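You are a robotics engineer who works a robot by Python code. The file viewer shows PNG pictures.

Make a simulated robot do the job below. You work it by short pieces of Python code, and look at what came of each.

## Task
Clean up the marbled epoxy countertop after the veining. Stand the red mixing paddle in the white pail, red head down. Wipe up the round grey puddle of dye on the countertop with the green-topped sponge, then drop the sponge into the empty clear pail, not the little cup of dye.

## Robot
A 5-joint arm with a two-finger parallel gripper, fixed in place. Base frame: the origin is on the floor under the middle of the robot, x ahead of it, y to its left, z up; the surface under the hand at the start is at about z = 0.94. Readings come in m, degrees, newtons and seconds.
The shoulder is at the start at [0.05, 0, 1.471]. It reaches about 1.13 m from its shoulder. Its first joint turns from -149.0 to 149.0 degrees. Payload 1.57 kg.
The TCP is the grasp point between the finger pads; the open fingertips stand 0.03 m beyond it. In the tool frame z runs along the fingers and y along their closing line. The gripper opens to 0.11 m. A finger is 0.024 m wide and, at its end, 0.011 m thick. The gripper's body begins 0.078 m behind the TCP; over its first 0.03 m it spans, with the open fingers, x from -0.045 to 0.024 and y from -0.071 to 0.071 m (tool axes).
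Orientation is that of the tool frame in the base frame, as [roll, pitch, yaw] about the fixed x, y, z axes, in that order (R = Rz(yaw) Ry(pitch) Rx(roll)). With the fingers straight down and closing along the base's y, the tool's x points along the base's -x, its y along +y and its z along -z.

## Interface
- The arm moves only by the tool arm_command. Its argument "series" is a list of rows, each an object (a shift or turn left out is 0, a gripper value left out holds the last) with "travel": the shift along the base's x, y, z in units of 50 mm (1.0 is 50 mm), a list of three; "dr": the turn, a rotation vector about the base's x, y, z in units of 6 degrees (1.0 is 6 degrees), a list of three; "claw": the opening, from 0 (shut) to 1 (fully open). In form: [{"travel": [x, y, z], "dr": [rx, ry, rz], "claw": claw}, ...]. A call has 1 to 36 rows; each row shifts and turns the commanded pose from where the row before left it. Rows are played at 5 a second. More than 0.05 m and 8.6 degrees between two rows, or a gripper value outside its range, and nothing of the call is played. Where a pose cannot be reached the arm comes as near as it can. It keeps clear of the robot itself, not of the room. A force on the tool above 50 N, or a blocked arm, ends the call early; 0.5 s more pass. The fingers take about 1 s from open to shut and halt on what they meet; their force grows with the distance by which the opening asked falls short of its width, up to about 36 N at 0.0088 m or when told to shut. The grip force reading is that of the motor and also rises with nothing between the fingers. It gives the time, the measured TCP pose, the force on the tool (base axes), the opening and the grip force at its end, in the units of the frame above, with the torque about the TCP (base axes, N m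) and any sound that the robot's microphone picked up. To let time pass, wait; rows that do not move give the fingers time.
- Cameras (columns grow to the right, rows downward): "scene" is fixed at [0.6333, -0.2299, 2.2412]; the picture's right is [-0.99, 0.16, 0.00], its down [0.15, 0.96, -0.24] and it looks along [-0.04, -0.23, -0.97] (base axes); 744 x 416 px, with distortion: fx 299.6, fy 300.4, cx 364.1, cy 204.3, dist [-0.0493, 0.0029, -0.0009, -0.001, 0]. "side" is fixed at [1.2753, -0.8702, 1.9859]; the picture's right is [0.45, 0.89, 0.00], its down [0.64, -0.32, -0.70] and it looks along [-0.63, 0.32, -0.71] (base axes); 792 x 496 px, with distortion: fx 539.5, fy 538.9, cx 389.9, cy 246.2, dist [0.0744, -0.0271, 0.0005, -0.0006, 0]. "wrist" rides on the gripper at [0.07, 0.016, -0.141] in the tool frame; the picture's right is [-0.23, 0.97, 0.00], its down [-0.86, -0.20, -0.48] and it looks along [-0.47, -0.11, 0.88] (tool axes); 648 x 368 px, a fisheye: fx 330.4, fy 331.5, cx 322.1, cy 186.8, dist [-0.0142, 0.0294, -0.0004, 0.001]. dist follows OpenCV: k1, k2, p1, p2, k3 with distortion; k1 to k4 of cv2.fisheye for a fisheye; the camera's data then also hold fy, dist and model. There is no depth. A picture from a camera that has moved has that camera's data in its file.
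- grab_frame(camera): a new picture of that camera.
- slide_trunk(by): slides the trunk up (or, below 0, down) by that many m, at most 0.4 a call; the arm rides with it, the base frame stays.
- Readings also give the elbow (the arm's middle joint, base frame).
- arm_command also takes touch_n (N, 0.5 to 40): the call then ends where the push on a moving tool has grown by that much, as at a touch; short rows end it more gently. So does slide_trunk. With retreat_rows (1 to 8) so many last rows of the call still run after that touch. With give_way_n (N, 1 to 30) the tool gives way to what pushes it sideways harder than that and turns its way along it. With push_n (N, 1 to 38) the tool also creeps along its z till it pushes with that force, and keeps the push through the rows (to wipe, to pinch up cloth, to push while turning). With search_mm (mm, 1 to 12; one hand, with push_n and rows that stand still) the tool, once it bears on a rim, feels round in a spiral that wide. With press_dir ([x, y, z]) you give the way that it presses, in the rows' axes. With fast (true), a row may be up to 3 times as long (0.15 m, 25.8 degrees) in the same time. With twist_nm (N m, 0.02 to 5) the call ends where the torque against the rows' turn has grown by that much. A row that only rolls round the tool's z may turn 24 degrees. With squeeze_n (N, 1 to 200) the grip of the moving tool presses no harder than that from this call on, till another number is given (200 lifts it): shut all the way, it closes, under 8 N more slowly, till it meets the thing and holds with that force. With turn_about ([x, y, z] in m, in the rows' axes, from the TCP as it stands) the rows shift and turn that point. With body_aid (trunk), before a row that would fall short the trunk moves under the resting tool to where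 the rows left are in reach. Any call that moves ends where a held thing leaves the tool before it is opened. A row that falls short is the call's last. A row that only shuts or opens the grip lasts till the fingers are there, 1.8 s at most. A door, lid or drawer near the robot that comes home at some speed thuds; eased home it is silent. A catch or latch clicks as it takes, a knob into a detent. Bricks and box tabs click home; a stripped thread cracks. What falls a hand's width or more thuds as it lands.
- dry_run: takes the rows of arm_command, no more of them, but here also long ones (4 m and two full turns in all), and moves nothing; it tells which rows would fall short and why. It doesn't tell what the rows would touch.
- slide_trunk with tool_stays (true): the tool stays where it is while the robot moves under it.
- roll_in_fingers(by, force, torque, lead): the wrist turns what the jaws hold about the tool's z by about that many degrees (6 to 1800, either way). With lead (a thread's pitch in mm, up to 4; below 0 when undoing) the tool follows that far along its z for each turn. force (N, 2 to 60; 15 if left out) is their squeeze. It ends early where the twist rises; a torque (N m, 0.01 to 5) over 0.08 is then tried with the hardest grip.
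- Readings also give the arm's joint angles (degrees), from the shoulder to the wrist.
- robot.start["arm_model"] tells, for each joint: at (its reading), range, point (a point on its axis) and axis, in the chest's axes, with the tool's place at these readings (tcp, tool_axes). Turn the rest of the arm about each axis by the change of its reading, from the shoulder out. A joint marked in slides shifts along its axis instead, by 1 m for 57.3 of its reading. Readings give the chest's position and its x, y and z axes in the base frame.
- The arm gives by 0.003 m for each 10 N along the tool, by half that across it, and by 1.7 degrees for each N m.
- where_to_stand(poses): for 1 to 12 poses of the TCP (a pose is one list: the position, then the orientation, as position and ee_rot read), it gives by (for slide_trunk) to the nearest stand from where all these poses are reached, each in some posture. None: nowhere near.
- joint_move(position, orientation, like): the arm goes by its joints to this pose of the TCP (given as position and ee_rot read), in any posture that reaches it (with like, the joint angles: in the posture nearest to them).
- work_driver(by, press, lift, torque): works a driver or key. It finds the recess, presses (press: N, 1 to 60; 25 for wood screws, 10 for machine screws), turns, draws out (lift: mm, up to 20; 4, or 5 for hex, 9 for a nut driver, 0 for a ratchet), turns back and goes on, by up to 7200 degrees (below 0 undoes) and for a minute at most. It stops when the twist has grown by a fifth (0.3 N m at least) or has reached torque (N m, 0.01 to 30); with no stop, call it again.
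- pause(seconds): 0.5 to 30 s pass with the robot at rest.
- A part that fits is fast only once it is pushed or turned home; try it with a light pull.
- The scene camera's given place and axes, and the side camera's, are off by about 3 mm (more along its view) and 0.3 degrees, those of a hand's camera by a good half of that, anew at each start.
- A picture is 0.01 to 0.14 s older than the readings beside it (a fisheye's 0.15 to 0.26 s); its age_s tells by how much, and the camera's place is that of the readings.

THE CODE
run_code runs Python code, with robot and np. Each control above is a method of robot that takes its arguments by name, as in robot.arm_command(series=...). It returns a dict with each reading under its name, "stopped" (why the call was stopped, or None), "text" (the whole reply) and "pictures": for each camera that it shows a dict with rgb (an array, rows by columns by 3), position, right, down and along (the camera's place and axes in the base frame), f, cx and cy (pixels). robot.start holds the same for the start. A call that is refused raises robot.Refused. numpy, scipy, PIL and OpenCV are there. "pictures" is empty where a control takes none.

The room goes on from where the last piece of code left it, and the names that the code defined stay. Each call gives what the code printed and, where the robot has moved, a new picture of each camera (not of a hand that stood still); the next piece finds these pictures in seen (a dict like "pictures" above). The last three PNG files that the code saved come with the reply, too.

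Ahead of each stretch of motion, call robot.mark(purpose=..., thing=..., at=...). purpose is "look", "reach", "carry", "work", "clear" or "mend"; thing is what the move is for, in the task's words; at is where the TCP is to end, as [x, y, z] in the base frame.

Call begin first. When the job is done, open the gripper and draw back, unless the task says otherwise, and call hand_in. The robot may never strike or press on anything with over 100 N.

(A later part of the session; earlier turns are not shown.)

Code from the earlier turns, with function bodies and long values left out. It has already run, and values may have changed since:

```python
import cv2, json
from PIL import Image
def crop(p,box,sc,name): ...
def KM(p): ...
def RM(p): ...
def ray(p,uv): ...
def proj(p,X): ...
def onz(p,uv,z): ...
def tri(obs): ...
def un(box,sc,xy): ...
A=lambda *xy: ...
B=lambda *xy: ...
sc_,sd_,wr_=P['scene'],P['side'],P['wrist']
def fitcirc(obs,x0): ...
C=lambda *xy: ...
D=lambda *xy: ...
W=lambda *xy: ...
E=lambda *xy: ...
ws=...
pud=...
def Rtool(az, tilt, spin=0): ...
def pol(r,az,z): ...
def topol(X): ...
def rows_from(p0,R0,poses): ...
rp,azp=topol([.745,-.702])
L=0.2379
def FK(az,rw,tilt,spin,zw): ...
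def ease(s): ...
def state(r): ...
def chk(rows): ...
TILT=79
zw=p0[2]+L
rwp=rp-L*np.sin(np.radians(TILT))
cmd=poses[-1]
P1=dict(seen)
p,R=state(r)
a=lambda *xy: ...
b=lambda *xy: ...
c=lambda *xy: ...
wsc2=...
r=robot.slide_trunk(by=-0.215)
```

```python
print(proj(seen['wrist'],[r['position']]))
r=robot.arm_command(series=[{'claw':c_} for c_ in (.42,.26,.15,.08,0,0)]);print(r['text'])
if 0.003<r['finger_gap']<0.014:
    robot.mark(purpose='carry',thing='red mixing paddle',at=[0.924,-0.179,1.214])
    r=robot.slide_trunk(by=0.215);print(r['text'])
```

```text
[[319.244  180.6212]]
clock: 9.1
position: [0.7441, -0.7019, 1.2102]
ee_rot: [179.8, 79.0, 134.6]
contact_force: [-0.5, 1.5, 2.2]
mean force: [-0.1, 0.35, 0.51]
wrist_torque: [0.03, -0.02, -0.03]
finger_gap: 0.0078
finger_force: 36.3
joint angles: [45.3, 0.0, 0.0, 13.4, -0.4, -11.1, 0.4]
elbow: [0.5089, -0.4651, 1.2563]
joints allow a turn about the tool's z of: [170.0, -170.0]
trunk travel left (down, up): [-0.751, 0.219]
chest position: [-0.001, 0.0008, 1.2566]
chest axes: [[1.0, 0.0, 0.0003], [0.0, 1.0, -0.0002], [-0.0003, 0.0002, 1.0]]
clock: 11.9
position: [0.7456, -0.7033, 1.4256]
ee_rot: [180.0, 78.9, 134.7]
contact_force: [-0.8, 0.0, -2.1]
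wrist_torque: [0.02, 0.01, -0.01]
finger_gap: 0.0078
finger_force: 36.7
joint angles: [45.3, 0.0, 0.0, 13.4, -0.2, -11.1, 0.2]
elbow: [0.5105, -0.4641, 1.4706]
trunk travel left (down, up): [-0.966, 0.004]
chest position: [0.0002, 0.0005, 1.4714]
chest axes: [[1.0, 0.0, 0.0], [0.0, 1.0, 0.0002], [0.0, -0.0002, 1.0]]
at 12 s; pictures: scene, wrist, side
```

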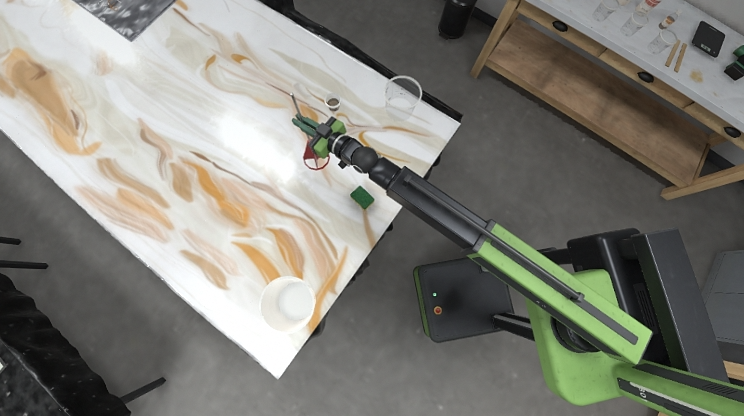

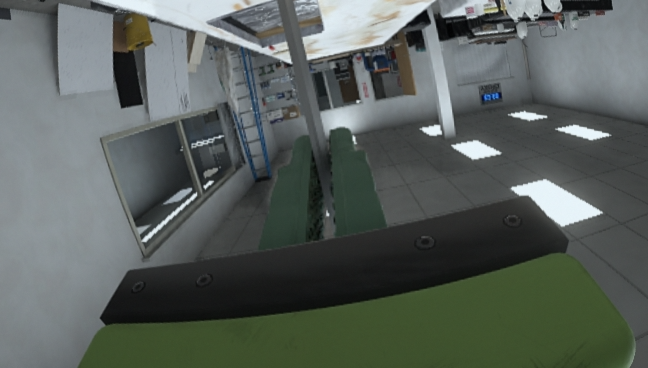

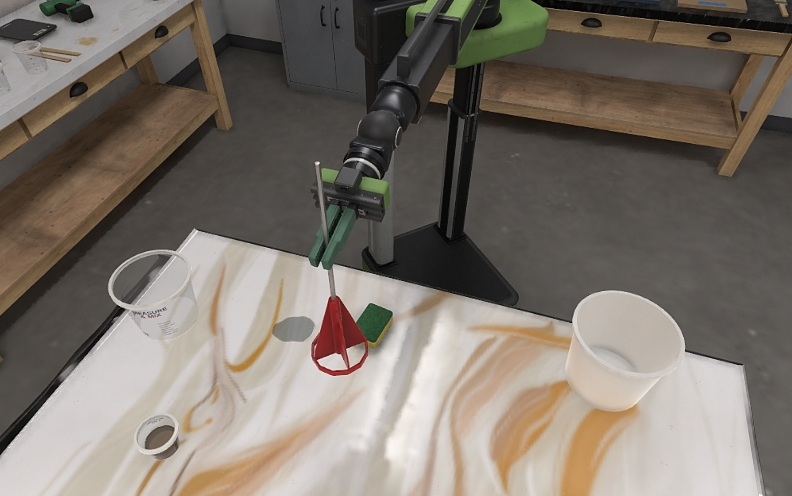

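```python
t1=tri([(sc_,(291,94)),(sd_,(317,163))]);t2=tri([(sc_,(316,157)),(sd_,(339.5,352))]);print(t1,t2)
assert t2[0][2]>1.15
rq,azq=topol([.924,-.1795]);rwq=rq-L*np.sin(np.radians(TILT))
N=20;poses=[]
for i in range(1,N+1):
    s=ease(i/N)
    poses.append(FK(azp+(azq-azp)*s,rwp+(rwq-rwp)*s,TILT,0,zw))
rows=rows_from(cmd[0],cmd[1],poses);print(chk(rows))
d=robot.dry_run(series=rows)['text'];print(d)
if 'every row' in d:
    r=robot.arm_command(series=rows);print(r['text']);cmd=poses[-1]
```

```text
(array([ 0.7446, -0.7031,  1.5768]), [array([ 0. , -0.1]), array([0.2, 0.1])]) (array([ 0.7462, -0.7049,  1.1607]), [array([-0.2,  0.3]), array([-0.7, -0.3])])
(np.float64(0.042072035666284126), np.float64(2.519461511849363))
every row is in reach
clock: 16.4
position: [0.9243, -0.1793, 1.4261]
ee_rot: [179.7, 79.0, 168.2]
contact_force: [0.5, -0.4, -1.8]
wrist_torque: [0.0, 0.02, 0.01]
finger_gap: 0.0078
finger_force: 36.1
joint angles: [11.6, 0.0, 0.0, 7.9, 0.3, -10.9, -0.3]
elbow: [0.5956, -0.1122, 1.471]
joints allow a turn about the tool's z of: [170.0, -170.0]
trunk travel left (down, up): [-0.966, 0.004]
chest position: [0.0004, 0.0006, 1.4711]
chest axes: [[1.0, 0.0, -0.0002], [0.0, 1.0, 0.0], [0.0002, 0.0, 1.0]]
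at 16 s; pictures: scene, wrist, side
```

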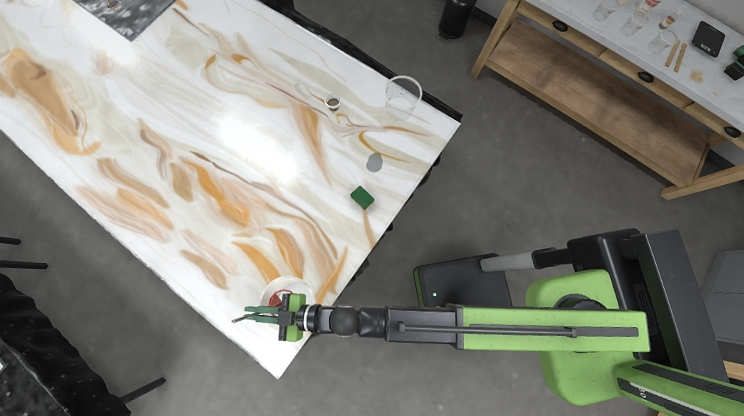

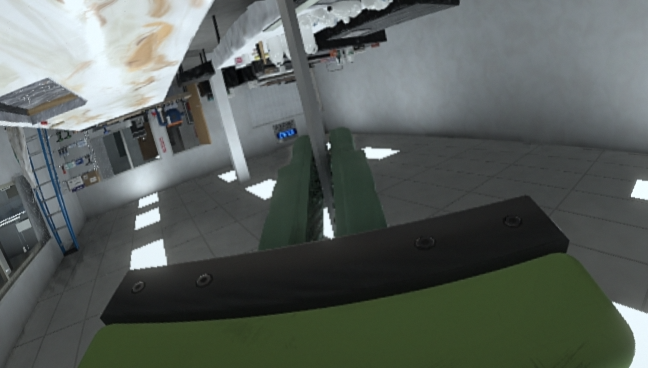

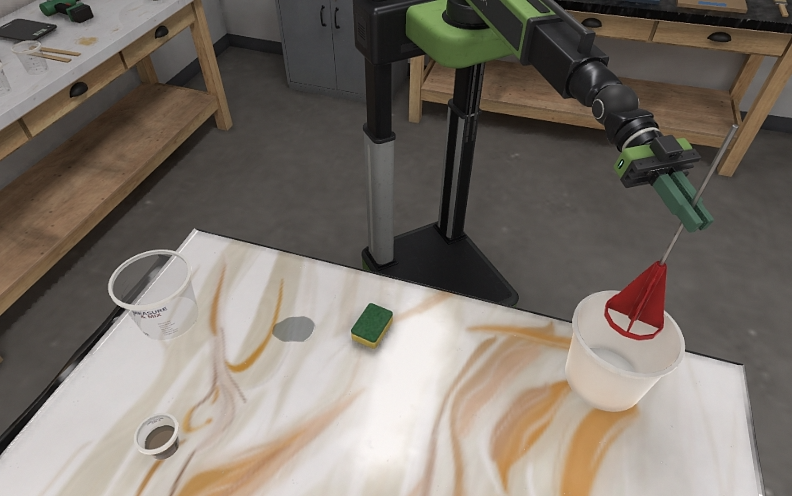

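```python
q=onz(sd_,[(634,317)],1.165)[0];print(q,tri([(sc_,(233,321)),(sd_,(735,127))]))
assert np.hypot(q[0]-.924,q[1]+.1795)<.012
r=robot.slide_trunk(by=-0.198);print(r['text'])
if not r['stopped']:
    r=robot.slide_trunk(by=-0.019,touch_n=2.0);print(r['text'])
```

```text
[ 0.9258 -0.182   1.165 ] (array([ 0.9232, -0.1828,  1.5759]), [array([-0.5,  0.5]), array([-1.2,  0.1])])
clock: 19.2
position: [0.9235, -0.1803, 1.2284]
ee_rot: [179.6, 78.9, 167.9]
contact_force: [-0.6, -0.2, -2.4]
wrist_torque: [0.02, 0.01, -0.02]
finger_gap: 0.0078
finger_force: 35.7
joint angles: [11.6, 0.0, 0.0, 7.9, 0.3, -11.0, -0.2]
elbow: [0.5949, -0.1108, 1.2738]
trunk travel left (down, up): [-0.768, 0.202]
chest position: [0.0004, -0.0009, 1.2729]
chest axes: [[1.0, 0.0, -0.0001], [0.0, 1.0, 0.0], [0.0001, 0.0, 1.0]]
clock: 21.0
position: [0.9246, -0.1791, 1.2145]
ee_rot: [179.6, 79.0, 167.9]
contact_force: [-0.1, 0.1, -2.4]
wrist_torque: [0.0, 0.03, 0.01]
finger_gap: 0.0078
finger_force: 35.9
joint angles: [11.6, 0.0, 0.0, 8.0, 0.2, -10.9, -0.1]
elbow: [0.5996, -0.1111, 1.2577]
trunk travel left (down, up): [-0.755, 0.215]
chest position: [-0.0004, 0.0006, 1.2603]
chest axes: [[1.0, 0.0, -0.0001], [0.0, 1.0, 0.0], [0.0001, 0.0, 1.0]]
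stopped: the force on the tool changed by as much as was asked; the commanded pose is now the measured one
at 21 s; pictures: scene, wrist, side
```

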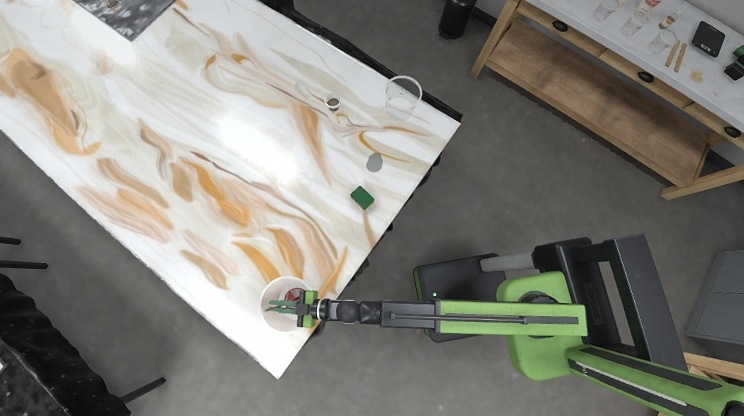

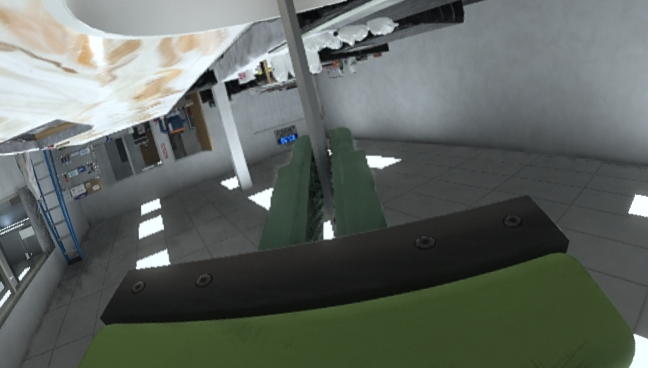

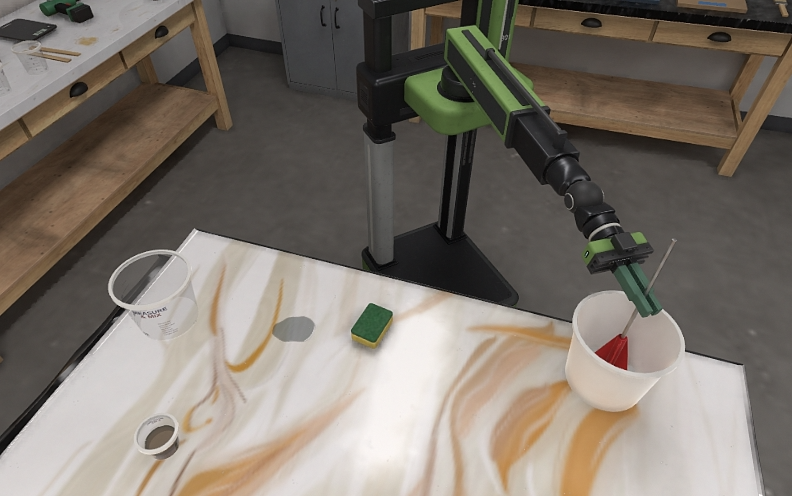

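```python
def green_rect(pic,box,z,sc=6):
    im=np.array(Image.fromarray(pic['rgb']).crop(box).resize(((box[2]-box[0])*sc,(box[3]-box[1])*sc),Image.BICUBIC)).astype(int)
    m=((im[...,1]-im[...,0]>14)&(im[...,1]-im[...,2]>10)).astype(np.uint8)
    cn=max(cv2.findContours(m,cv2.RETR_EXTERNAL,cv2.CHAIN_APPROX_NONE)[0],key=cv2.contourArea).reshape(-1,2)
    Q=onz(pic,un(box,sc,cn),z)[:,:2]
    return cv2.minAreaRect((Q*1000).astype(np.float32))
for z in (.972,.976,.98):
    print(z,green_rect(seen['side'],(340,295,400,355),z),green_rect(seen['scene'],(345,180,380,215),z))
# hand point cloud
def hand_pts(gap):
    pts=[]
    for sg in (-1,1):
        for z in np.linspace(-.078,.03,8):
            for x in (-.012,.012):
                for y in (gap/2,gap/2+.016): pts.append([x,sg*y,z])
    for z in (-.078,-.11,-.14):
        for x in (-.045,0,.03):
            for y in np.linspace(-.075,.075,7): pts.append([x,y,z])
    for z in (-.12,-.16):
        for y in (-.01,.04): pts.append([.095,y,z])
    return np.array(pts)
pc,Rc=state(r);zw2=pc[2]+L*np.cos(np.radians(TILT));print(zw2)
rs,azs=topol([.589,-.569]);print(rs,azs)
def path_sponge(rs,azs,spin):
    N=28;out=[]
    for i in range(1,N+1):
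        rw=rwq-0.085*ease(i/7)+(rs-rwq+0.085)*ease((i-11)/(N-11))
        az=azq+(azs-azq)*ease((i-4)/(N-6))
        t=TILT*(1-ease((i-11)/(N-11)))
        out.append(FK(az,rw,t,spin*ease((i-13)/(N-15)),zw2)+(0.6+0.3*ease(i/14),))
    return out
for p_,R_,c_ in path_sponge(rs,azs,8.9):
    H=p_+R_.apply(hand_pts(.11*c_));dr=np.hypot(H[:,0]-.924,H[:,1]+.18)
    dp=np.hypot(np.maximum(dr-.103,0),np.maximum(H[:,2]-1.117,0)).min()
    print(p_,'shaft %.3f pail %.3f low %.3f'%(dr.min(),dp,H[:,2].min()))
```

```text
0.972 ((583.8613891601562, -567.2493286132812), (64.98275756835938, 96.78926086425781), 35.94874572753906) ((588.4078369140625, -572.4779663085938), (68.28778076171875, 97.59613800048828), 36.508514404296875)
0.976 ((586.5891723632812, -568.4444580078125), (64.7263412475586, 96.4074478149414), 35.94881057739258) ((588.5493774414062, -571.3983154296875), (68.07275390625, 97.2883071899414), 36.508113861083984)
0.98 ((589.3170776367188, -569.6396484375), (64.46995544433594, 96.0256576538086), 35.94880294799805) ((588.6908569335938, -570.3187866210938), (67.85726928710938, 96.98114776611328), 36.508689880371094)
1.25989346000008
0.7830469845417961 -46.531663108297224
[ 0.9194 -0.1786  1.2145] shaft 0.033 pail 0.047 low 1.144
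[ 0.9075 -0.1761  1.2145] shaft 0.033 pail 0.057 low 1.144
[ 0.8912 -0.1728  1.2145] shaft 0.035 pail 0.072 low 1.144
[ 0.8735 -0.1692  1.2145] shaft 0.041 pail 0.080 low 1.144
[ 0.8566 -0.1688  1.2145] shaft 0.051 pail 0.080 low 1.144
[ 0.8429 -0.1747  1.2145] shaft 0.056 pail 0.080 low 1.144
[ 0.8353 -0.1868  1.2145] shaft 0.055 pail 0.080 low 1.144
[ 0.831  -0.2042  1.2145] shaft 0.052 pail 0.080 low 1.144
[ 0.8252 -0.2253  1.2145] shaft 0.052 pail 0.080 low 1.144
[ 0.8178 -0.2493  1.2145] shaft 0.060 pail 0.080 low 1.144
[ 0.8088 -0.2758  1.2145] shaft 0.079 pail 0.080 low 1.144
[ 0.7993 -0.3044  1.2113] shaft 0.104 pail 0.076 low 1.143
[ 0.7903 -0.3353  1.2022] shaft 0.134 pail 0.074 low 1.139
[ 0.7808 -0.3676  1.1883] shaft 0.167 pail 0.082 low 1.134
[ 0.7699 -0.4004  1.1705] shaft 0.202 pail 0.104 low 1.127
[ 0.7569 -0.4325  1.1501] shaft 0.236 pail 0.134 low 1.121
[ 0.7415 -0.4628  1.1283] shaft 0.265 pail 0.168 low 1.100
[ 0.7236 -0.4903  1.1065] shaft 0.296 pail 0.196 low 1.075
[ 0.7038 -0.5143  1.0859] shaft 0.324 pail 0.221 low 1.053
[ 0.6827 -0.5341  1.0675] shaft 0.350 pail 0.247 low 1.033
[ 0.6614 -0.5497  1.0521] shaft 0.373 pail 0.270 low 1.017
[ 0.6412 -0.5612  1.0402] shaft 0.393 pail 0.290 low 1.005
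[ 0.6232 -0.5688  1.0318] shaft 0.410 pail 0.307 low 0.997
[ 0.6084 -0.5729  1.0264] shaft 0.422 pail 0.320 low 0.993
[ 0.5978 -0.574   1.0235] shaft 0.430 pail 0.328 low 0.991
[ 0.5921 -0.5723  1.0223] shaft 0.433 pail 0.330 low 0.991
[ 0.5898 -0.5699  1.022 ] shaft 0.433 pail 0.330 low 0.992
[ 0.589 -0.569  1.022] shaft 0.433 pail 0.330 low 0.992
at 21 s; pictures: none, as the robot has not moved
```

```python
rs,azs=topol([.5887,-.570]);spin_s=azs+54.0
poses=path_sponge(rs,azs,spin_s)
rows=rows_from(pc,Rc,poses);print(chk(rows))
d=robot.dry_run(series=rows)['text'];print(d)
assert 'every row' in d
robot.mark(purpose='clear',thing='red mixing paddle',at=[float(v) for v in pc])
r=robot.arm_command(series=[{'claw':c_} for c_ in (.12,.25,.45,.6)]);print(r['text'])
Image.fromarray(r['pictures']['side']['rgb']).save('a.png') if 'side' in r['pictures'] else None
assert r['finger_gap']>.05
robot.mark(purpose='reach',thing='green-topped sponge',at=[0.5887,-0.570,0.984])
r=robot.arm_command(series=rows);print(r['text']);cmd=poses[-1]
```

```text
(np.float64(0.04046070816154138), np.float64(7.467425104299249))
every row is in reach
clock: 22.4
position: [0.9245, -0.1792, 1.2144]
ee_rot: [179.6, 78.9, 167.9]
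contact_force: [0.2, -0.5, -0.4]
mean force: [-0.1, 0.17, 0.01]
wrist_torque: [-0.02, -0.01, 0.02]
finger_gap: 0.0656
finger_force: 0.0
joint angles: [11.6, 0.0, 0.0, 8.0, 0.2, -11.0, -0.2]
elbow: [0.5996, -0.1111, 1.2577]
joints allow a turn about the tool's z of: [170.0, -170.0]
trunk travel left (down, up): [-0.755, 0.215]
chest position: [-0.0006, 0.0006, 1.2604]
chest axes: [[1.0, 0.0, 0.0001], [0.0, 1.0, 0.0], [-0.0001, 0.0, 1.0]]
clock: 28.2
position: [0.5877, -0.5707, 1.0221]
ee_rot: [-179.9, 0.4, 126.0]
contact_force: [-0.2, -0.2, -0.6]
wrist_torque: [-0.04, -0.01, 0.04]
finger_gap: 0.0999
finger_force: 0.1
joint angles: [46.6, 0.0, 0.0, 15.1, -0.1, -89.7, 7.3]
elbow: [0.5197, -0.499, 1.2591]
joints allow a turn about the tool's z of: [160.0, -180.0]
trunk travel left (down, up): [-0.755, 0.215]
chest position: [-0.0001, -0.001, 1.2594]
chest axes: [[1.0, 0.0, 0.0001], [0.0, 1.0, 0.0], [-0.0001, 0.0, 1.0]]
at 28 s; pictures: scene, wrist, side
```

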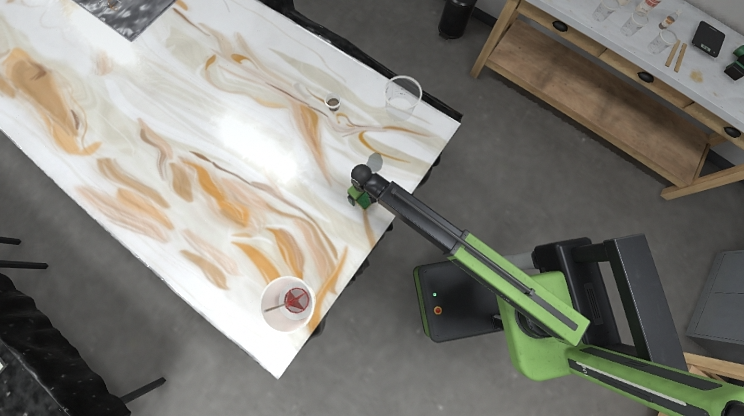

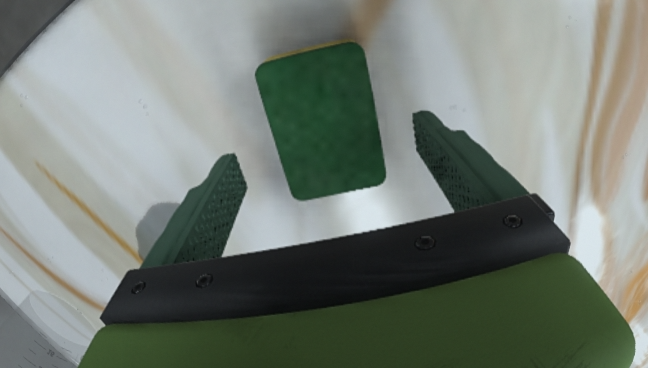

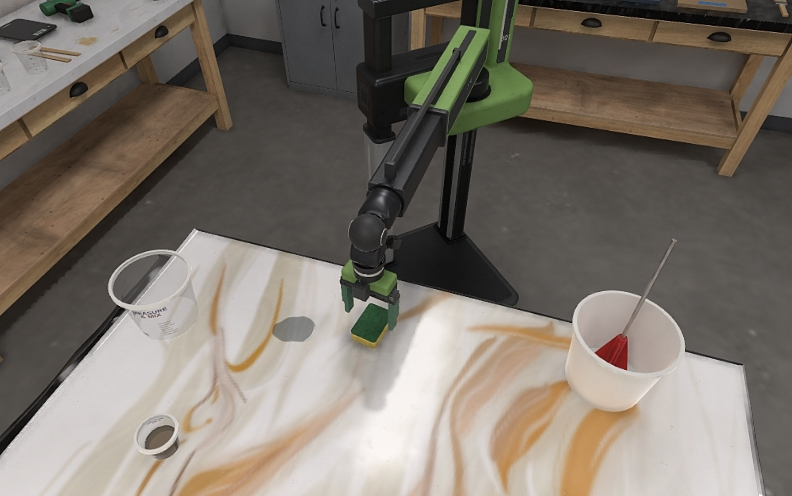

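```python
P2=dict(seen);w2=P2['wrist']
for z in (.968,.972,.976,.98):
    print(z,green_rect(w2,(250,30,400,210),z,3))
# counter height from small features
crop(w2,(0,0,420,300),3,'a.png')
print('vein tip',tri([(sc_,A(805,513)),(sd_,B(163,88)),(w2,(35,161))]))
print('puddle near edge',onz(w2,[(136,232),(145,214),(158,203),(176,204)],.945))
print('sponge side',tri([(sc_,A(498,677)),(sd_,B(622,413))]))
X=onz(sd_,[B(620,412)],.98)[0]
for h in (.025,.03,.035): print(h,(proj(sd_,X-[0,0,h])[0]+.5-[250,260])*5)
```

```text
0.968 ((587.091552734375, -564.4707641601562), (66.09646606445312, 96.16839599609375), 35.888309478759766)
0.972 ((586.5343627929688, -563.2435913085938), (64.73714447021484, 94.19065856933594), 35.88831329345703)
0.976 ((585.9771728515625, -562.0164184570312), (63.37779235839844, 92.21286010742188), 35.888328552246094)
0.98 ((585.4201049804688, -560.789306640625), (62.018524169921875, 90.23516845703125), 35.88831329345703)
vein tip (array([ 0.3372, -0.7032,  0.9427]), [array([0.4, 0.8]), array([0. , 1.1]), array([-2. ,  3.6])])
puddle near edge [[ 0.4664 -0.7263  0.945 ]
 [ 0.474  -0.7009  0.945 ]
 [ 0.4851 -0.6836  0.945 ]
 [ 0.5014 -0.6775  0.945 ]]
sponge side (array([ 0.6415, -0.5878,  0.9767]), [array([ 0.1, -0.2]), array([0.4, 0.1])])
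0.025 [621.6572 444.5279]
0.03 [621.8844 450.8252]
0.035 [622.1103 457.0871]
at 28 s; pictures: a.png
```

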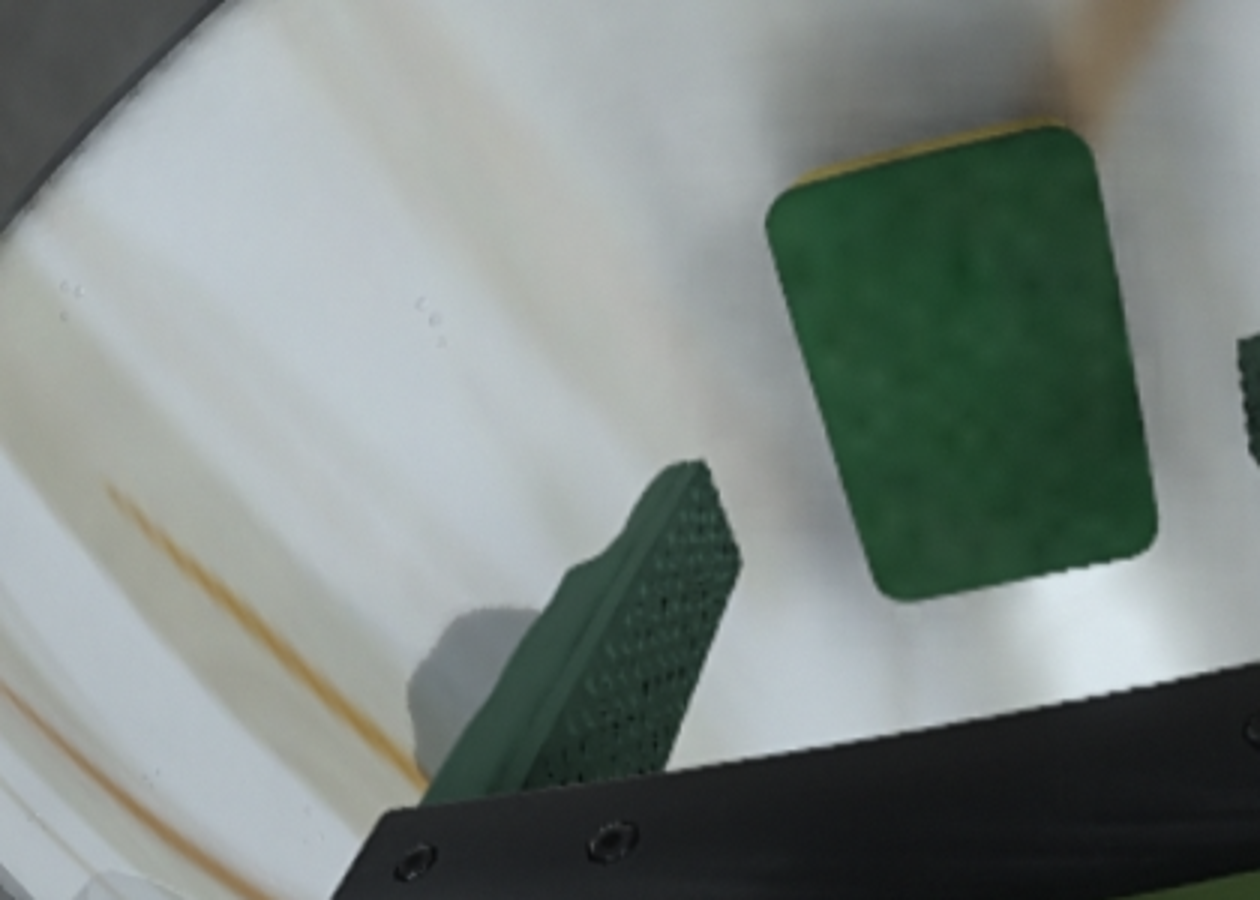

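```python
p,R=state(r)
for sg in (-1,1):
    for x in (.012,-.012):
        print(sg,x,(proj(w2,p+R.apply([x,sg*.05,.03]))[0]+.5)*3)
print(R.inv().apply(w2['position']-p))
print(R.inv().apply(np.array([.5865,-.5632,.972])-p))
```

```text
-1 0.012 [696.0157 457.4049]
-1 -0.012 [735.9789 565.1381]
1 0.012 [1218.328   340.9576]
1 -0.012 [1234.2672  459.8028]
[ 0.0686  0.0161 -0.1409]
[0.0071 0.0035 0.05  ]
at 28 s; pictures: none, as the robot has not moved
```

```python
r=robot.slide_trunk(by=-0.039);print(r['text'])
assert not r['stopped']
r=robot.arm_command(series=[{'claw':0},{'claw':0}],squeeze_n=20);print(r['text'])
crop(r['pictures']['side'],(330,270,420,360),10,'a.png')
```

```text
clock: 29.2
position: [0.5889, -0.5702, 0.9824]
ee_rot: [-180.0, 0.2, 126.1]
contact_force: [-0.1, -0.2, 0.5]
wrist_torque: [-0.01, 0.02, 0.0]
finger_gap: 0.0999
finger_force: 0.1
joint angles: [46.7, 0.0, 0.0, 15.1, 0.0, -89.8, 7.3]
elbow: [0.5158, -0.4984, 1.2213]
trunk travel left (down, up): [-0.716, 0.254]
chest position: [0.0012, 0.0002, 1.2215]
chest axes: [[1.0, 0.0, 0.0001], [0.0, 1.0, 0.0], [-0.0001, 0.0, 1.0]]
clock: 33.1
position: [0.5877, -0.5699, 0.9825]
ee_rot: [179.8, 0.5, 126.1]
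contact_force: [1.0, -0.4, 3.7]
mean force: [-0.02, 0.16, 1.05]
wrist_torque: [-0.02, -0.04, 0.01]
finger_gap: 0.0312
finger_force: 12.1
joint angles: [46.7, 0.0, 0.0, 15.0, 0.0, -89.6, 7.3]
elbow: [0.5187, -0.4985, 1.2223]
joints allow a turn about the tool's z of: [160.0, -180.0]
trunk travel left (down, up): [-0.716, 0.254]
chest position: [0.001, 0.0003, 1.2214]
chest axes: [[1.0, 0.0, 0.0003], [0.0, 1.0, -0.0001], [-0.0003, 0.0001, 1.0]]
Traceback (most recent call last):
  File "code17", line 5, in <module>
    crop(r['pictures']['side'],(330,270,420,360),10,'a.png')
         ~~~~~~~~~~~~~^^^^^^^^
KeyError: 'side'
at 33 s; pictures: scene, wrist, side
```

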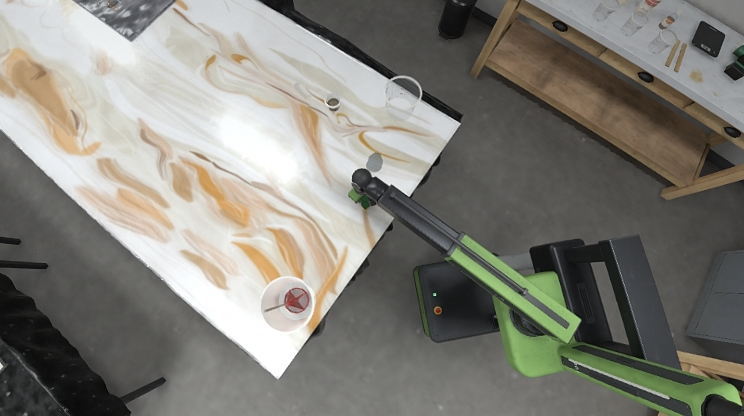

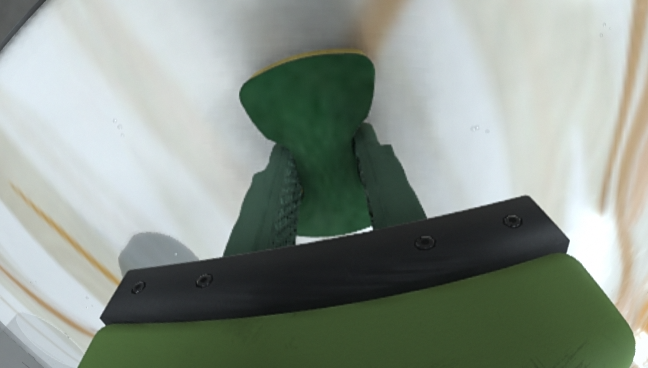

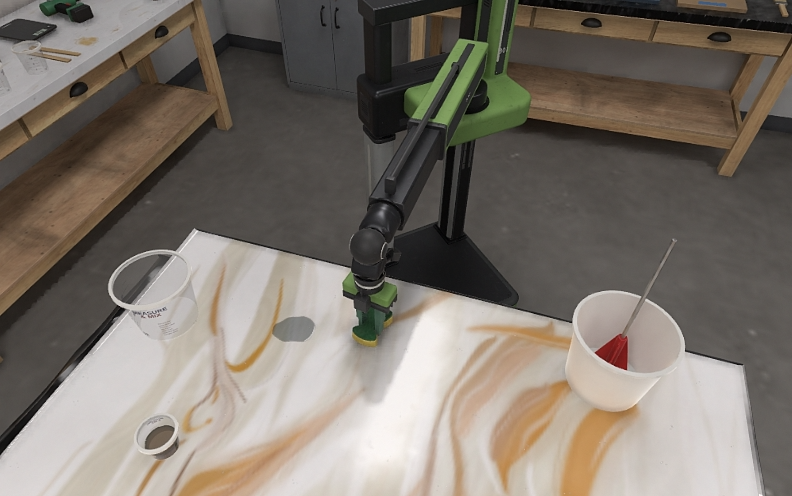

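```python
g=robot.grab_frame(camera='side');print(g['text'])
crop(seen['side'],(330,270,420,360),10,'a.png')
crop(seen['wrist'],(200,30,450,270),4,'b.png')
```

```text
taken
at 33 s; pictures: a.png, b.png
```

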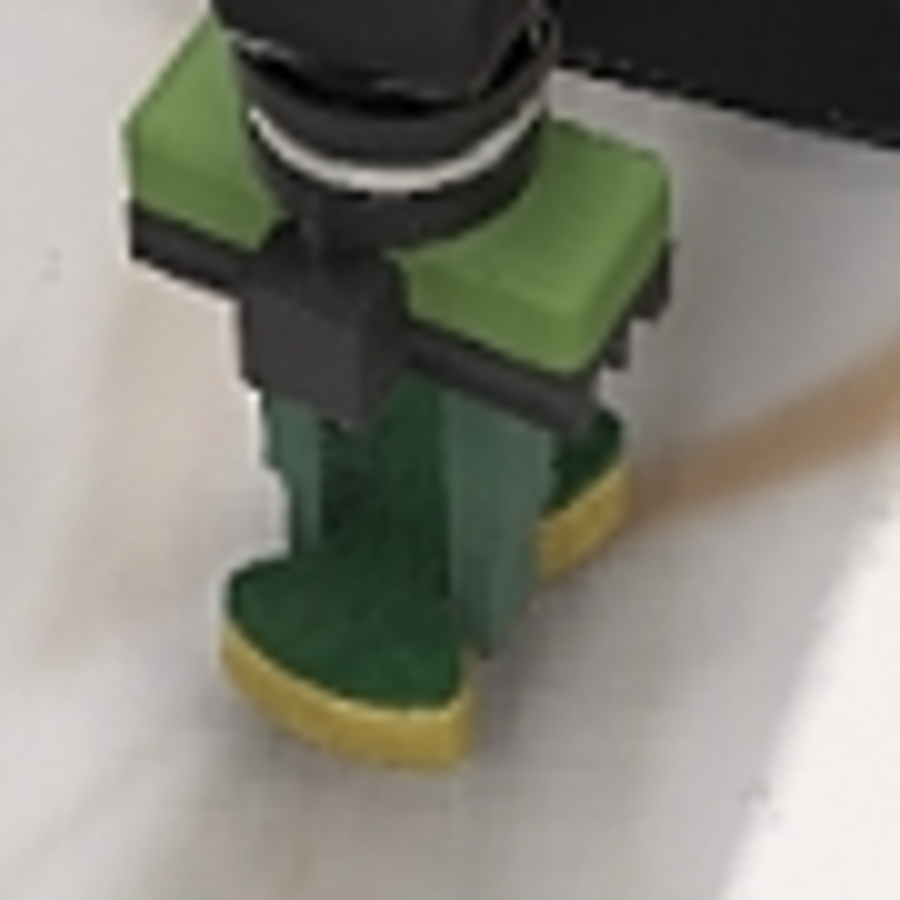

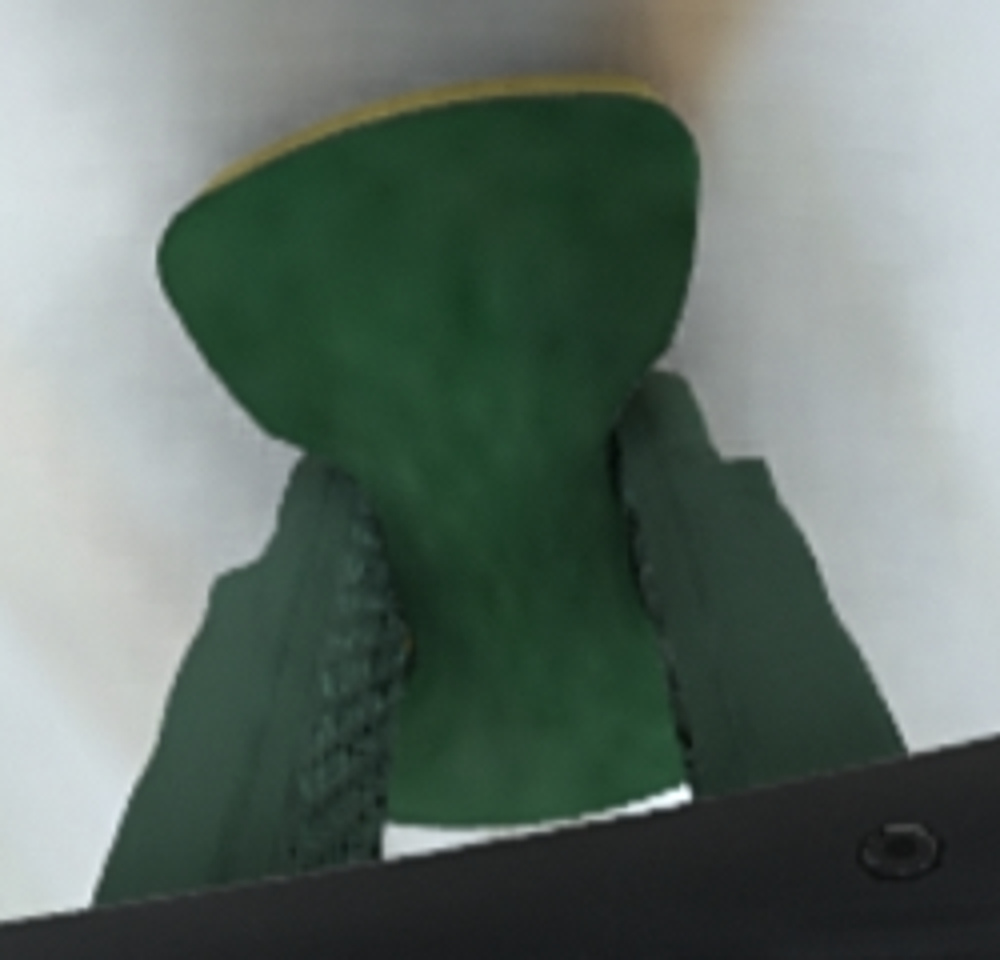

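```python
Q=onz(sd_,pud,.949)[:,:2];PC=np.array([.504,-.731]);rpu,azu=topol(PC)
U=np.array([np.cos(np.radians(azu)),np.sin(np.radians(azu))]);V=np.array([-U[1],U[0]])
print(rpu,azu,(Q-PC)@U,(Q-PC)@V)
print('sponge uv',(cmd[0][:2]-PC)@U,(cmd[0][:2]-PC)@V)
def uv(u,v,z): return np.r_[PC+u*U+v*V,z]
start=uv(.005,.082,.982)
robot.mark(purpose='carry',thing='green-topped sponge',at=[float(x) for x in start])
r=robot.slide_trunk(by=0.02);print(r['text'])
z_=r['position'][2]
pa=np.r_[cmd[0][:2],z_];pb=np.r_[start[:2],z_]
N=7;poses=[(pa+(pb-pa)*ease(i/N),Rtool(-54+(azu+54)*ease(i/N),0),0.31) for i in range(1,N+1)]
rows=rows_from(pa,cmd[1],poses)
r=robot.arm_command(series=rows);print(r['text']);cmd=poses[-1]
```

```text
0.8597568144539477 -58.14931904716335 [ 0.031   0.0128 -0.0184 -0.0413 -0.0421 -0.0315 -0.0066  0.0154  0.0397
  0.0392] [-0.0404 -0.0467 -0.0332 -0.0033  0.0198  0.036   0.0439  0.0407  0.0022
 -0.0216]
sponge uv -0.09206081146361135 0.156907287888936
clock: 34.2
position: [0.5881, -0.5694, 1.0032]
ee_rot: [179.8, 0.5, 126.1]
contact_force: [-0.5, -0.2, -0.3]
wrist_torque: [0.0, -0.01, 0.0]
finger_gap: 0.0273
finger_force: 13.8
joint angles: [46.7, 0.0, 0.0, 15.0, 0.0, -89.6, 7.3]
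elbow: [0.5199, -0.4929, 1.2405]
trunk travel left (down, up): [-0.736, 0.234]
chest position: [0.0007, -0.0001, 1.2407]
chest axes: [[1.0, 0.0, 0.0001], [0.0, 1.0, 0.0], [-0.0001, 0.0, 1.0]]
clock: 36.1
position: [0.5751, -0.6928, 1.0034]
ee_rot: [179.9, 0.2, 122.0]
contact_force: [-1.0, -0.9, 0.1]
wrist_torque: [-0.02, 0.01, 0.01]
finger_gap: 0.0366
finger_force: 8.4
joint angles: [52.8, 0.0, 0.0, 20.0, 0.0, -89.8, 5.2]
elbow: [0.5125, -0.6128, 1.2385]
joints allow a turn about the tool's z of: [160.0, -170.0]
trunk travel left (down, up): [-0.736, 0.234]
chest position: [0.0007, -0.0002, 1.2407]
chest axes: [[1.0, 0.0, 0.0001], [0.0, 1.0, 0.0001], [-0.0001, -0.0001, 1.0]]
at 36 s; pictures: scene, wrist, side
```

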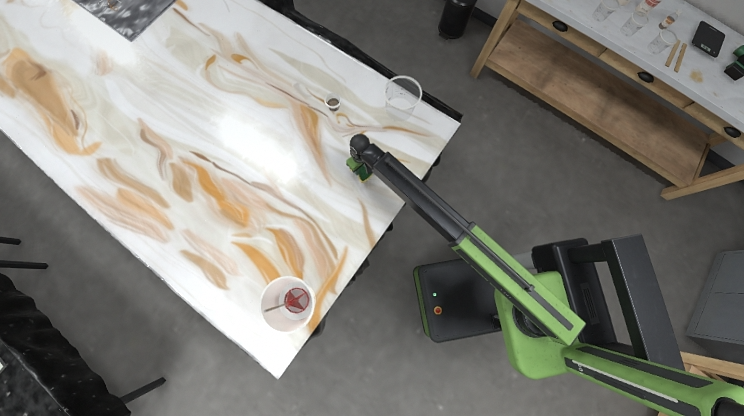

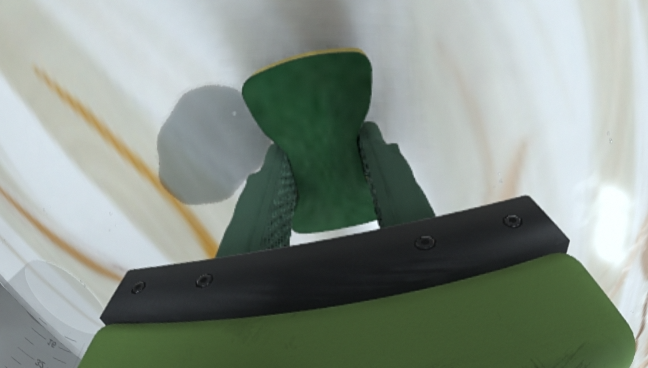

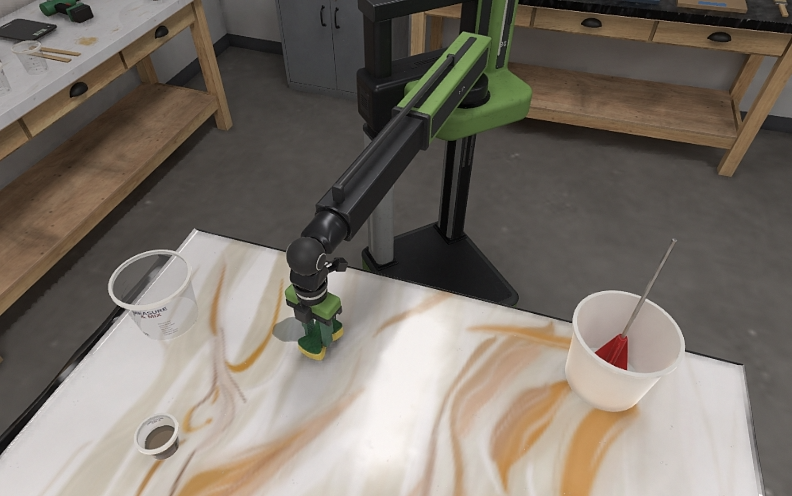

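```python
P3=dict(seen)
print('vein tip',tri([(w2,(35,161)),(P3['wrist'],(34,68))]))
Qw=onz(P3['wrist'],[(157,150),(165,122),(185,95),(215,85),(240,92),(163,182),(190,204),(225,200)],.944)[:,:2]
print((Qw-PC)@U,(Qw-PC)@V)
r=robot.slide_trunk(by=-0.024,touch_n=9);print(r['text'])
```

```text
vein tip (array([ 0.3305, -0.7069,  0.932 ]), [array([ 0.4, -0.1]), array([-0.5,  0.1])])
[-0.0134 -0.0307 -0.0437 -0.0438 -0.0349  0.0113  0.0338  0.0365] [-0.0359 -0.021   0.0004  0.0224  0.0368 -0.0426 -0.0286  0.0004]
clock: 38.2
position: [0.5745, -0.6928, 0.979]
ee_rot: [180.0, 0.3, 122.0]
contact_force: [-0.2, 0.1, 7.1]
wrist_torque: [-0.01, 0.0, 0.01]
finger_gap: 0.0373
finger_force: 10.2
joint angles: [52.8, 0.0, 0.0, 20.0, 0.0, -89.7, 5.2]
elbow: [0.5146, -0.6115, 1.2181]
trunk travel left (down, up): [-0.712, 0.258]
chest position: [-0.0017, 0.0001, 1.2162]
chest axes: [[1.0, 0.0, 0.0006], [0.0, 1.0, -0.0005], [-0.0006, 0.0005, 1.0]]
at 38 s; pictures: scene, wrist, side
```

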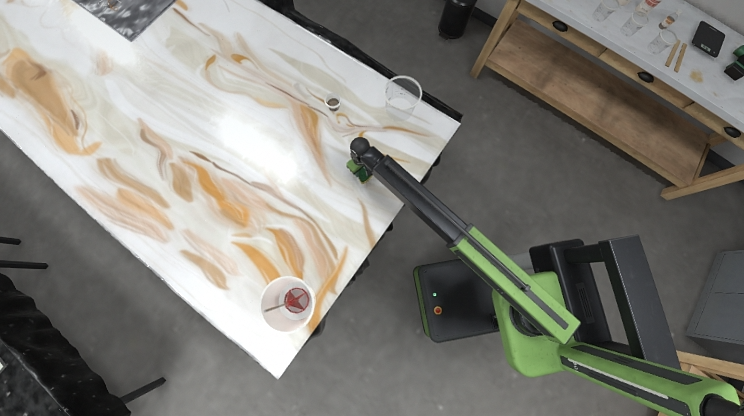

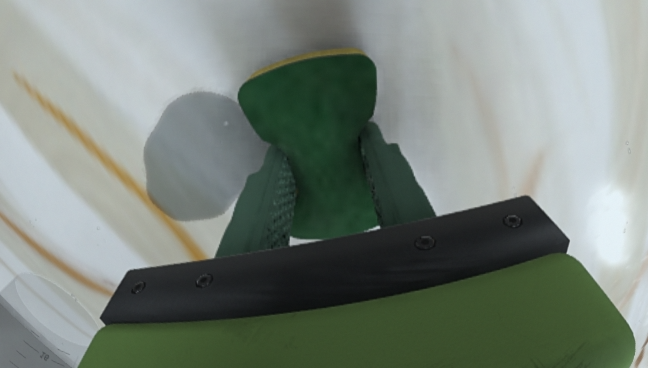

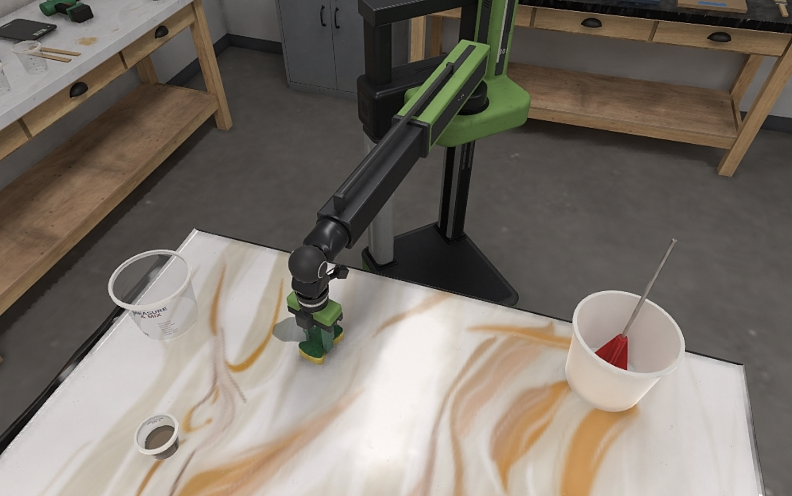

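```python
z_=.979
pa=uv(.005,.082,z_);pb=uv(.004,-.078,z_)
robot.mark(purpose='work',thing='grey puddle of dye',at=[float(x) for x in pb])
def trap(N,k=3):
    w=np.minimum(np.minimum(np.arange(1,N+1),np.arange(N,0,-1)),k).astype(float);return np.cumsum(w)/w.sum()
poses=[(pa+(pb-pa)*s,cmd[1]) for s in trap(19)]
rows=rows_from(pa,cmd[1],poses)
r=robot.arm_command(series=rows);print(r['text']);cmd=poses[-1]
```

```text
clock: 42.3
position: [0.4398, -0.7744, 0.9802]
ee_rot: [179.7, 0.4, 122.0]
contact_force: [2.2, 1.8, 5.6]
wrist_torque: [0.07, -0.08, 0.02]
finger_gap: 0.0368
finger_force: 9.3
joint angles: [63.4, 0.0, 0.0, 19.9, 0.4, -89.8, -5.4]
elbow: [0.3932, -0.6849, 1.2167]
joints allow a turn about the tool's z of: [170.0, -160.0]
trunk travel left (down, up): [-0.712, 0.258]
chest position: [-0.0012, 0.0001, 1.2162]
chest axes: [[1.0, 0.0, 0.0002], [0.0, 1.0, -0.0005], [-0.0002, 0.0005, 1.0]]
at 42 s; pictures: scene, wrist, side
```

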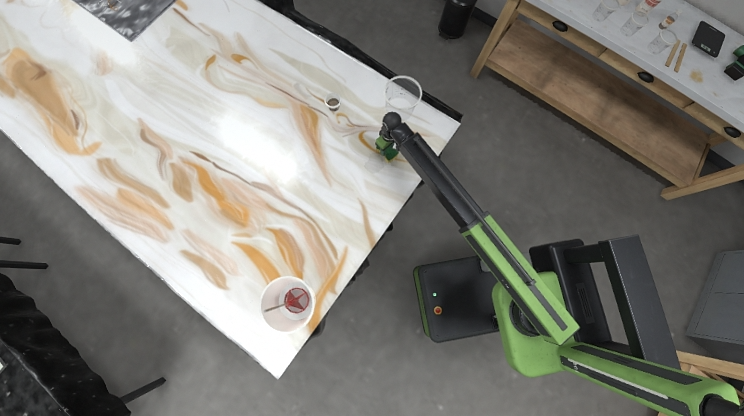

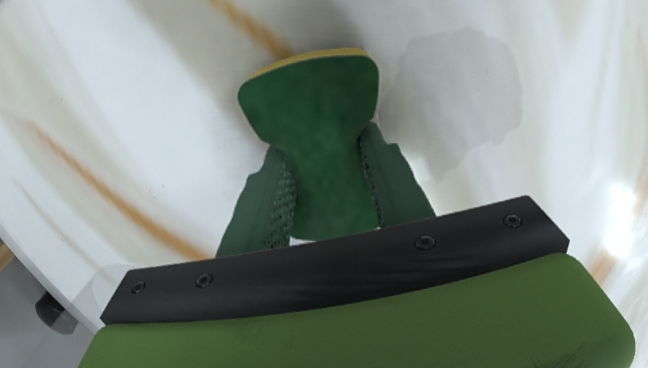

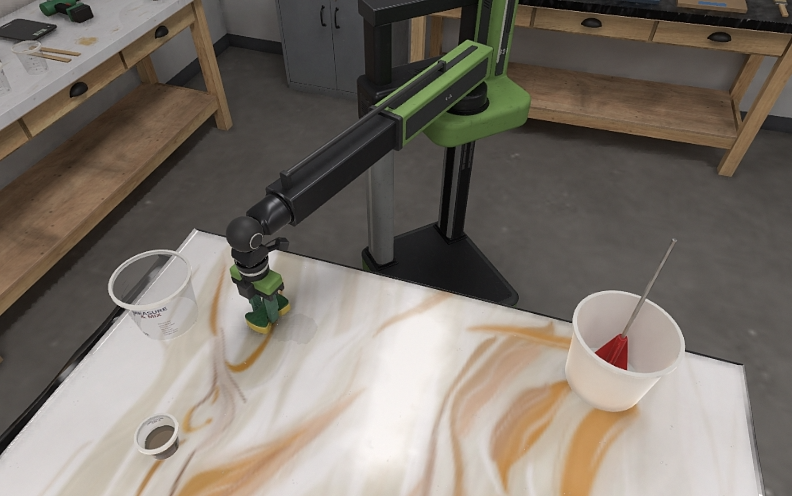

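```python
P4=dict(seen)
pa=cmd[0];pm=uv(.003,.072,z_);pb=uv(.004,-.082,z_)
robot.mark(purpose='work',thing='grey puddle of dye',at=[float(x) for x in pb])
poses=[(pa+(pm-pa)*s,cmd[1]) for s in trap(18)]+[(pm+(pb-pm)*s,cmd[1]) for s in trap(18)]
rows=rows_from(pa,cmd[1],poses)
r=robot.arm_command(series=rows);print(r['text']);cmd=poses[-1]
```

```text
clock: 50.0
position: [0.4374, -0.7756, 0.9791]
ee_rot: [179.7, 0.3, 122.0]
contact_force: [1.6, 2.4, 6.2]
wrist_torque: [0.05, -0.09, 0.01]
finger_gap: 0.0368
finger_force: 9.1
joint angles: [63.6, 0.0, 0.0, 19.9, 0.4, -89.8, -5.6]
elbow: [0.3916, -0.6844, 1.2175]
joints allow a turn about the tool's z of: [170.0, -160.0]
trunk travel left (down, up): [-0.712, 0.258]
chest position: [-0.0012, 0.0001, 1.2162]
chest axes: [[1.0, 0.0, 0.0002], [0.0, 1.0, -0.0005], [-0.0002, 0.0005, 1.0]]
at 50 s; pictures: scene, wrist, side
```

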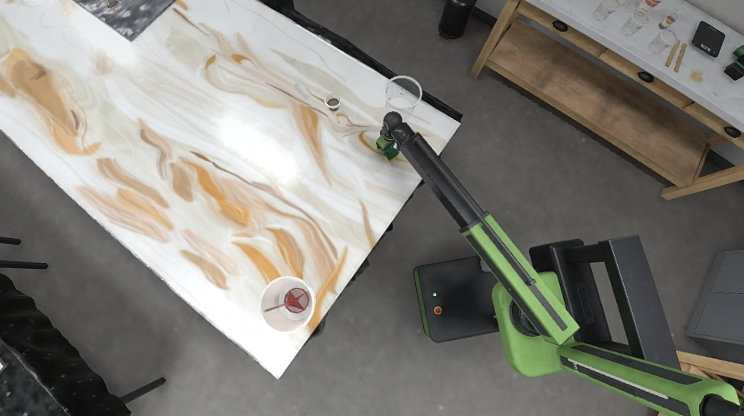

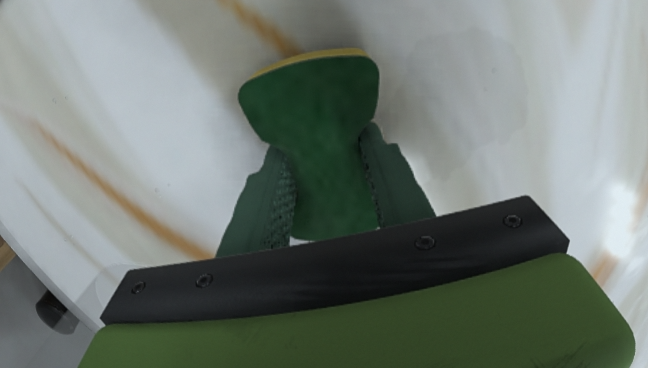

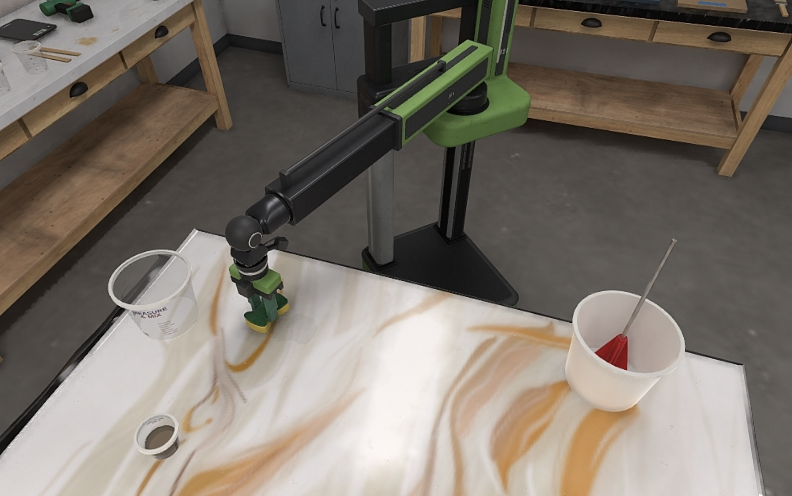

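```python
P5=dict(seen)
def ortho(pic,z=.943,ext=(.09,.14),res=.0005):
    us=np.arange(-ext[0],ext[0],res);vs=np.arange(-ext[1],ext[1],res)
    uu,vv=np.meshgrid(us,vs,indexing='ij')
    X=np.c_[PC+uu.reshape(-1,1)*U+vv.reshape(-1,1)*V,np.full(uu.size,z)]
    m=proj(pic,X).reshape(uu.shape+(2,)).astype(np.float32)
    return cv2.remap(pic['rgb'].astype(np.float32),m[...,0],m[...,1],cv2.INTER_LINEAR)
def avg(cam,n=6):
    ps=[robot.grab_frame(camera=cam)['pictures'][cam] for _ in range(n)]
    q=dict(ps[-1]);q['rgb']=np.mean([x['rgb'].astype(np.float32) for x in ps],0);return q
def enh(o,k=4):
    m=np.median(o[80:280,200:400].reshape(-1,3),0);return np.clip((o-m)*k+128,0,255).astype(np.uint8)
w5=avg('wrist')
o3,o4,o5=ortho(P3['wrist']),ortho(P4['wrist']),ortho(w5)
Image.fromarray(np.vstack([enh(o3,2),enh(o4),enh(o5)])).save('a.png')
for o in (o4,o5): print(np.round(o[170:200,340:385].mean((0,2)),1))
print(np.round(o3[75:110,285:315].mean((1,2)),1))
```

```text
[186.3 186.2 186.1 186.  186.4 186.2 185.9 185.9 185.9 185.9 186.2 186.1
 185.9 185.9 186.  186.  185.7 185.9 185.9 185.7 185.6 185.4 185.3 185.4
 185.3 184.8 184.5 184.4 184.5 184.3 184.  183.8 183.9 184.2 184.5 185.
 185.6 185.9 186.6 187.8 190.1 192.8 195.7 197.8 199.1]
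[179.8 179.6 179.5 179.5 179.6 179.5 179.4 179.4 179.4 179.3 179.2 179.2
 179.1 179.1 178.9 178.8 178.8 178.7 178.6 178.6 178.6 178.7 178.8 178.9
 178.9 179.  178.8 178.5 178.4 178.3 178.2 178.  177.9 177.8 177.7 177.6
 177.5 177.7 177.9 178.1 178.6 179.1 179.5 180.2 181.2]
[213.7 213.7 213.9 213.8 214.1 214.3 214.  213.7 212.4 210.3 208.1 205.8
 200.8 189.1 172.7 160.3 154.7 152.7 151.  149.2 147.8 147.2 146.9 146.5
 146.3 146.1 145.8 145.4 145.  145.  144.9 144.6 144.2 143.8 143.6]
at 50 s; pictures: a.png
```

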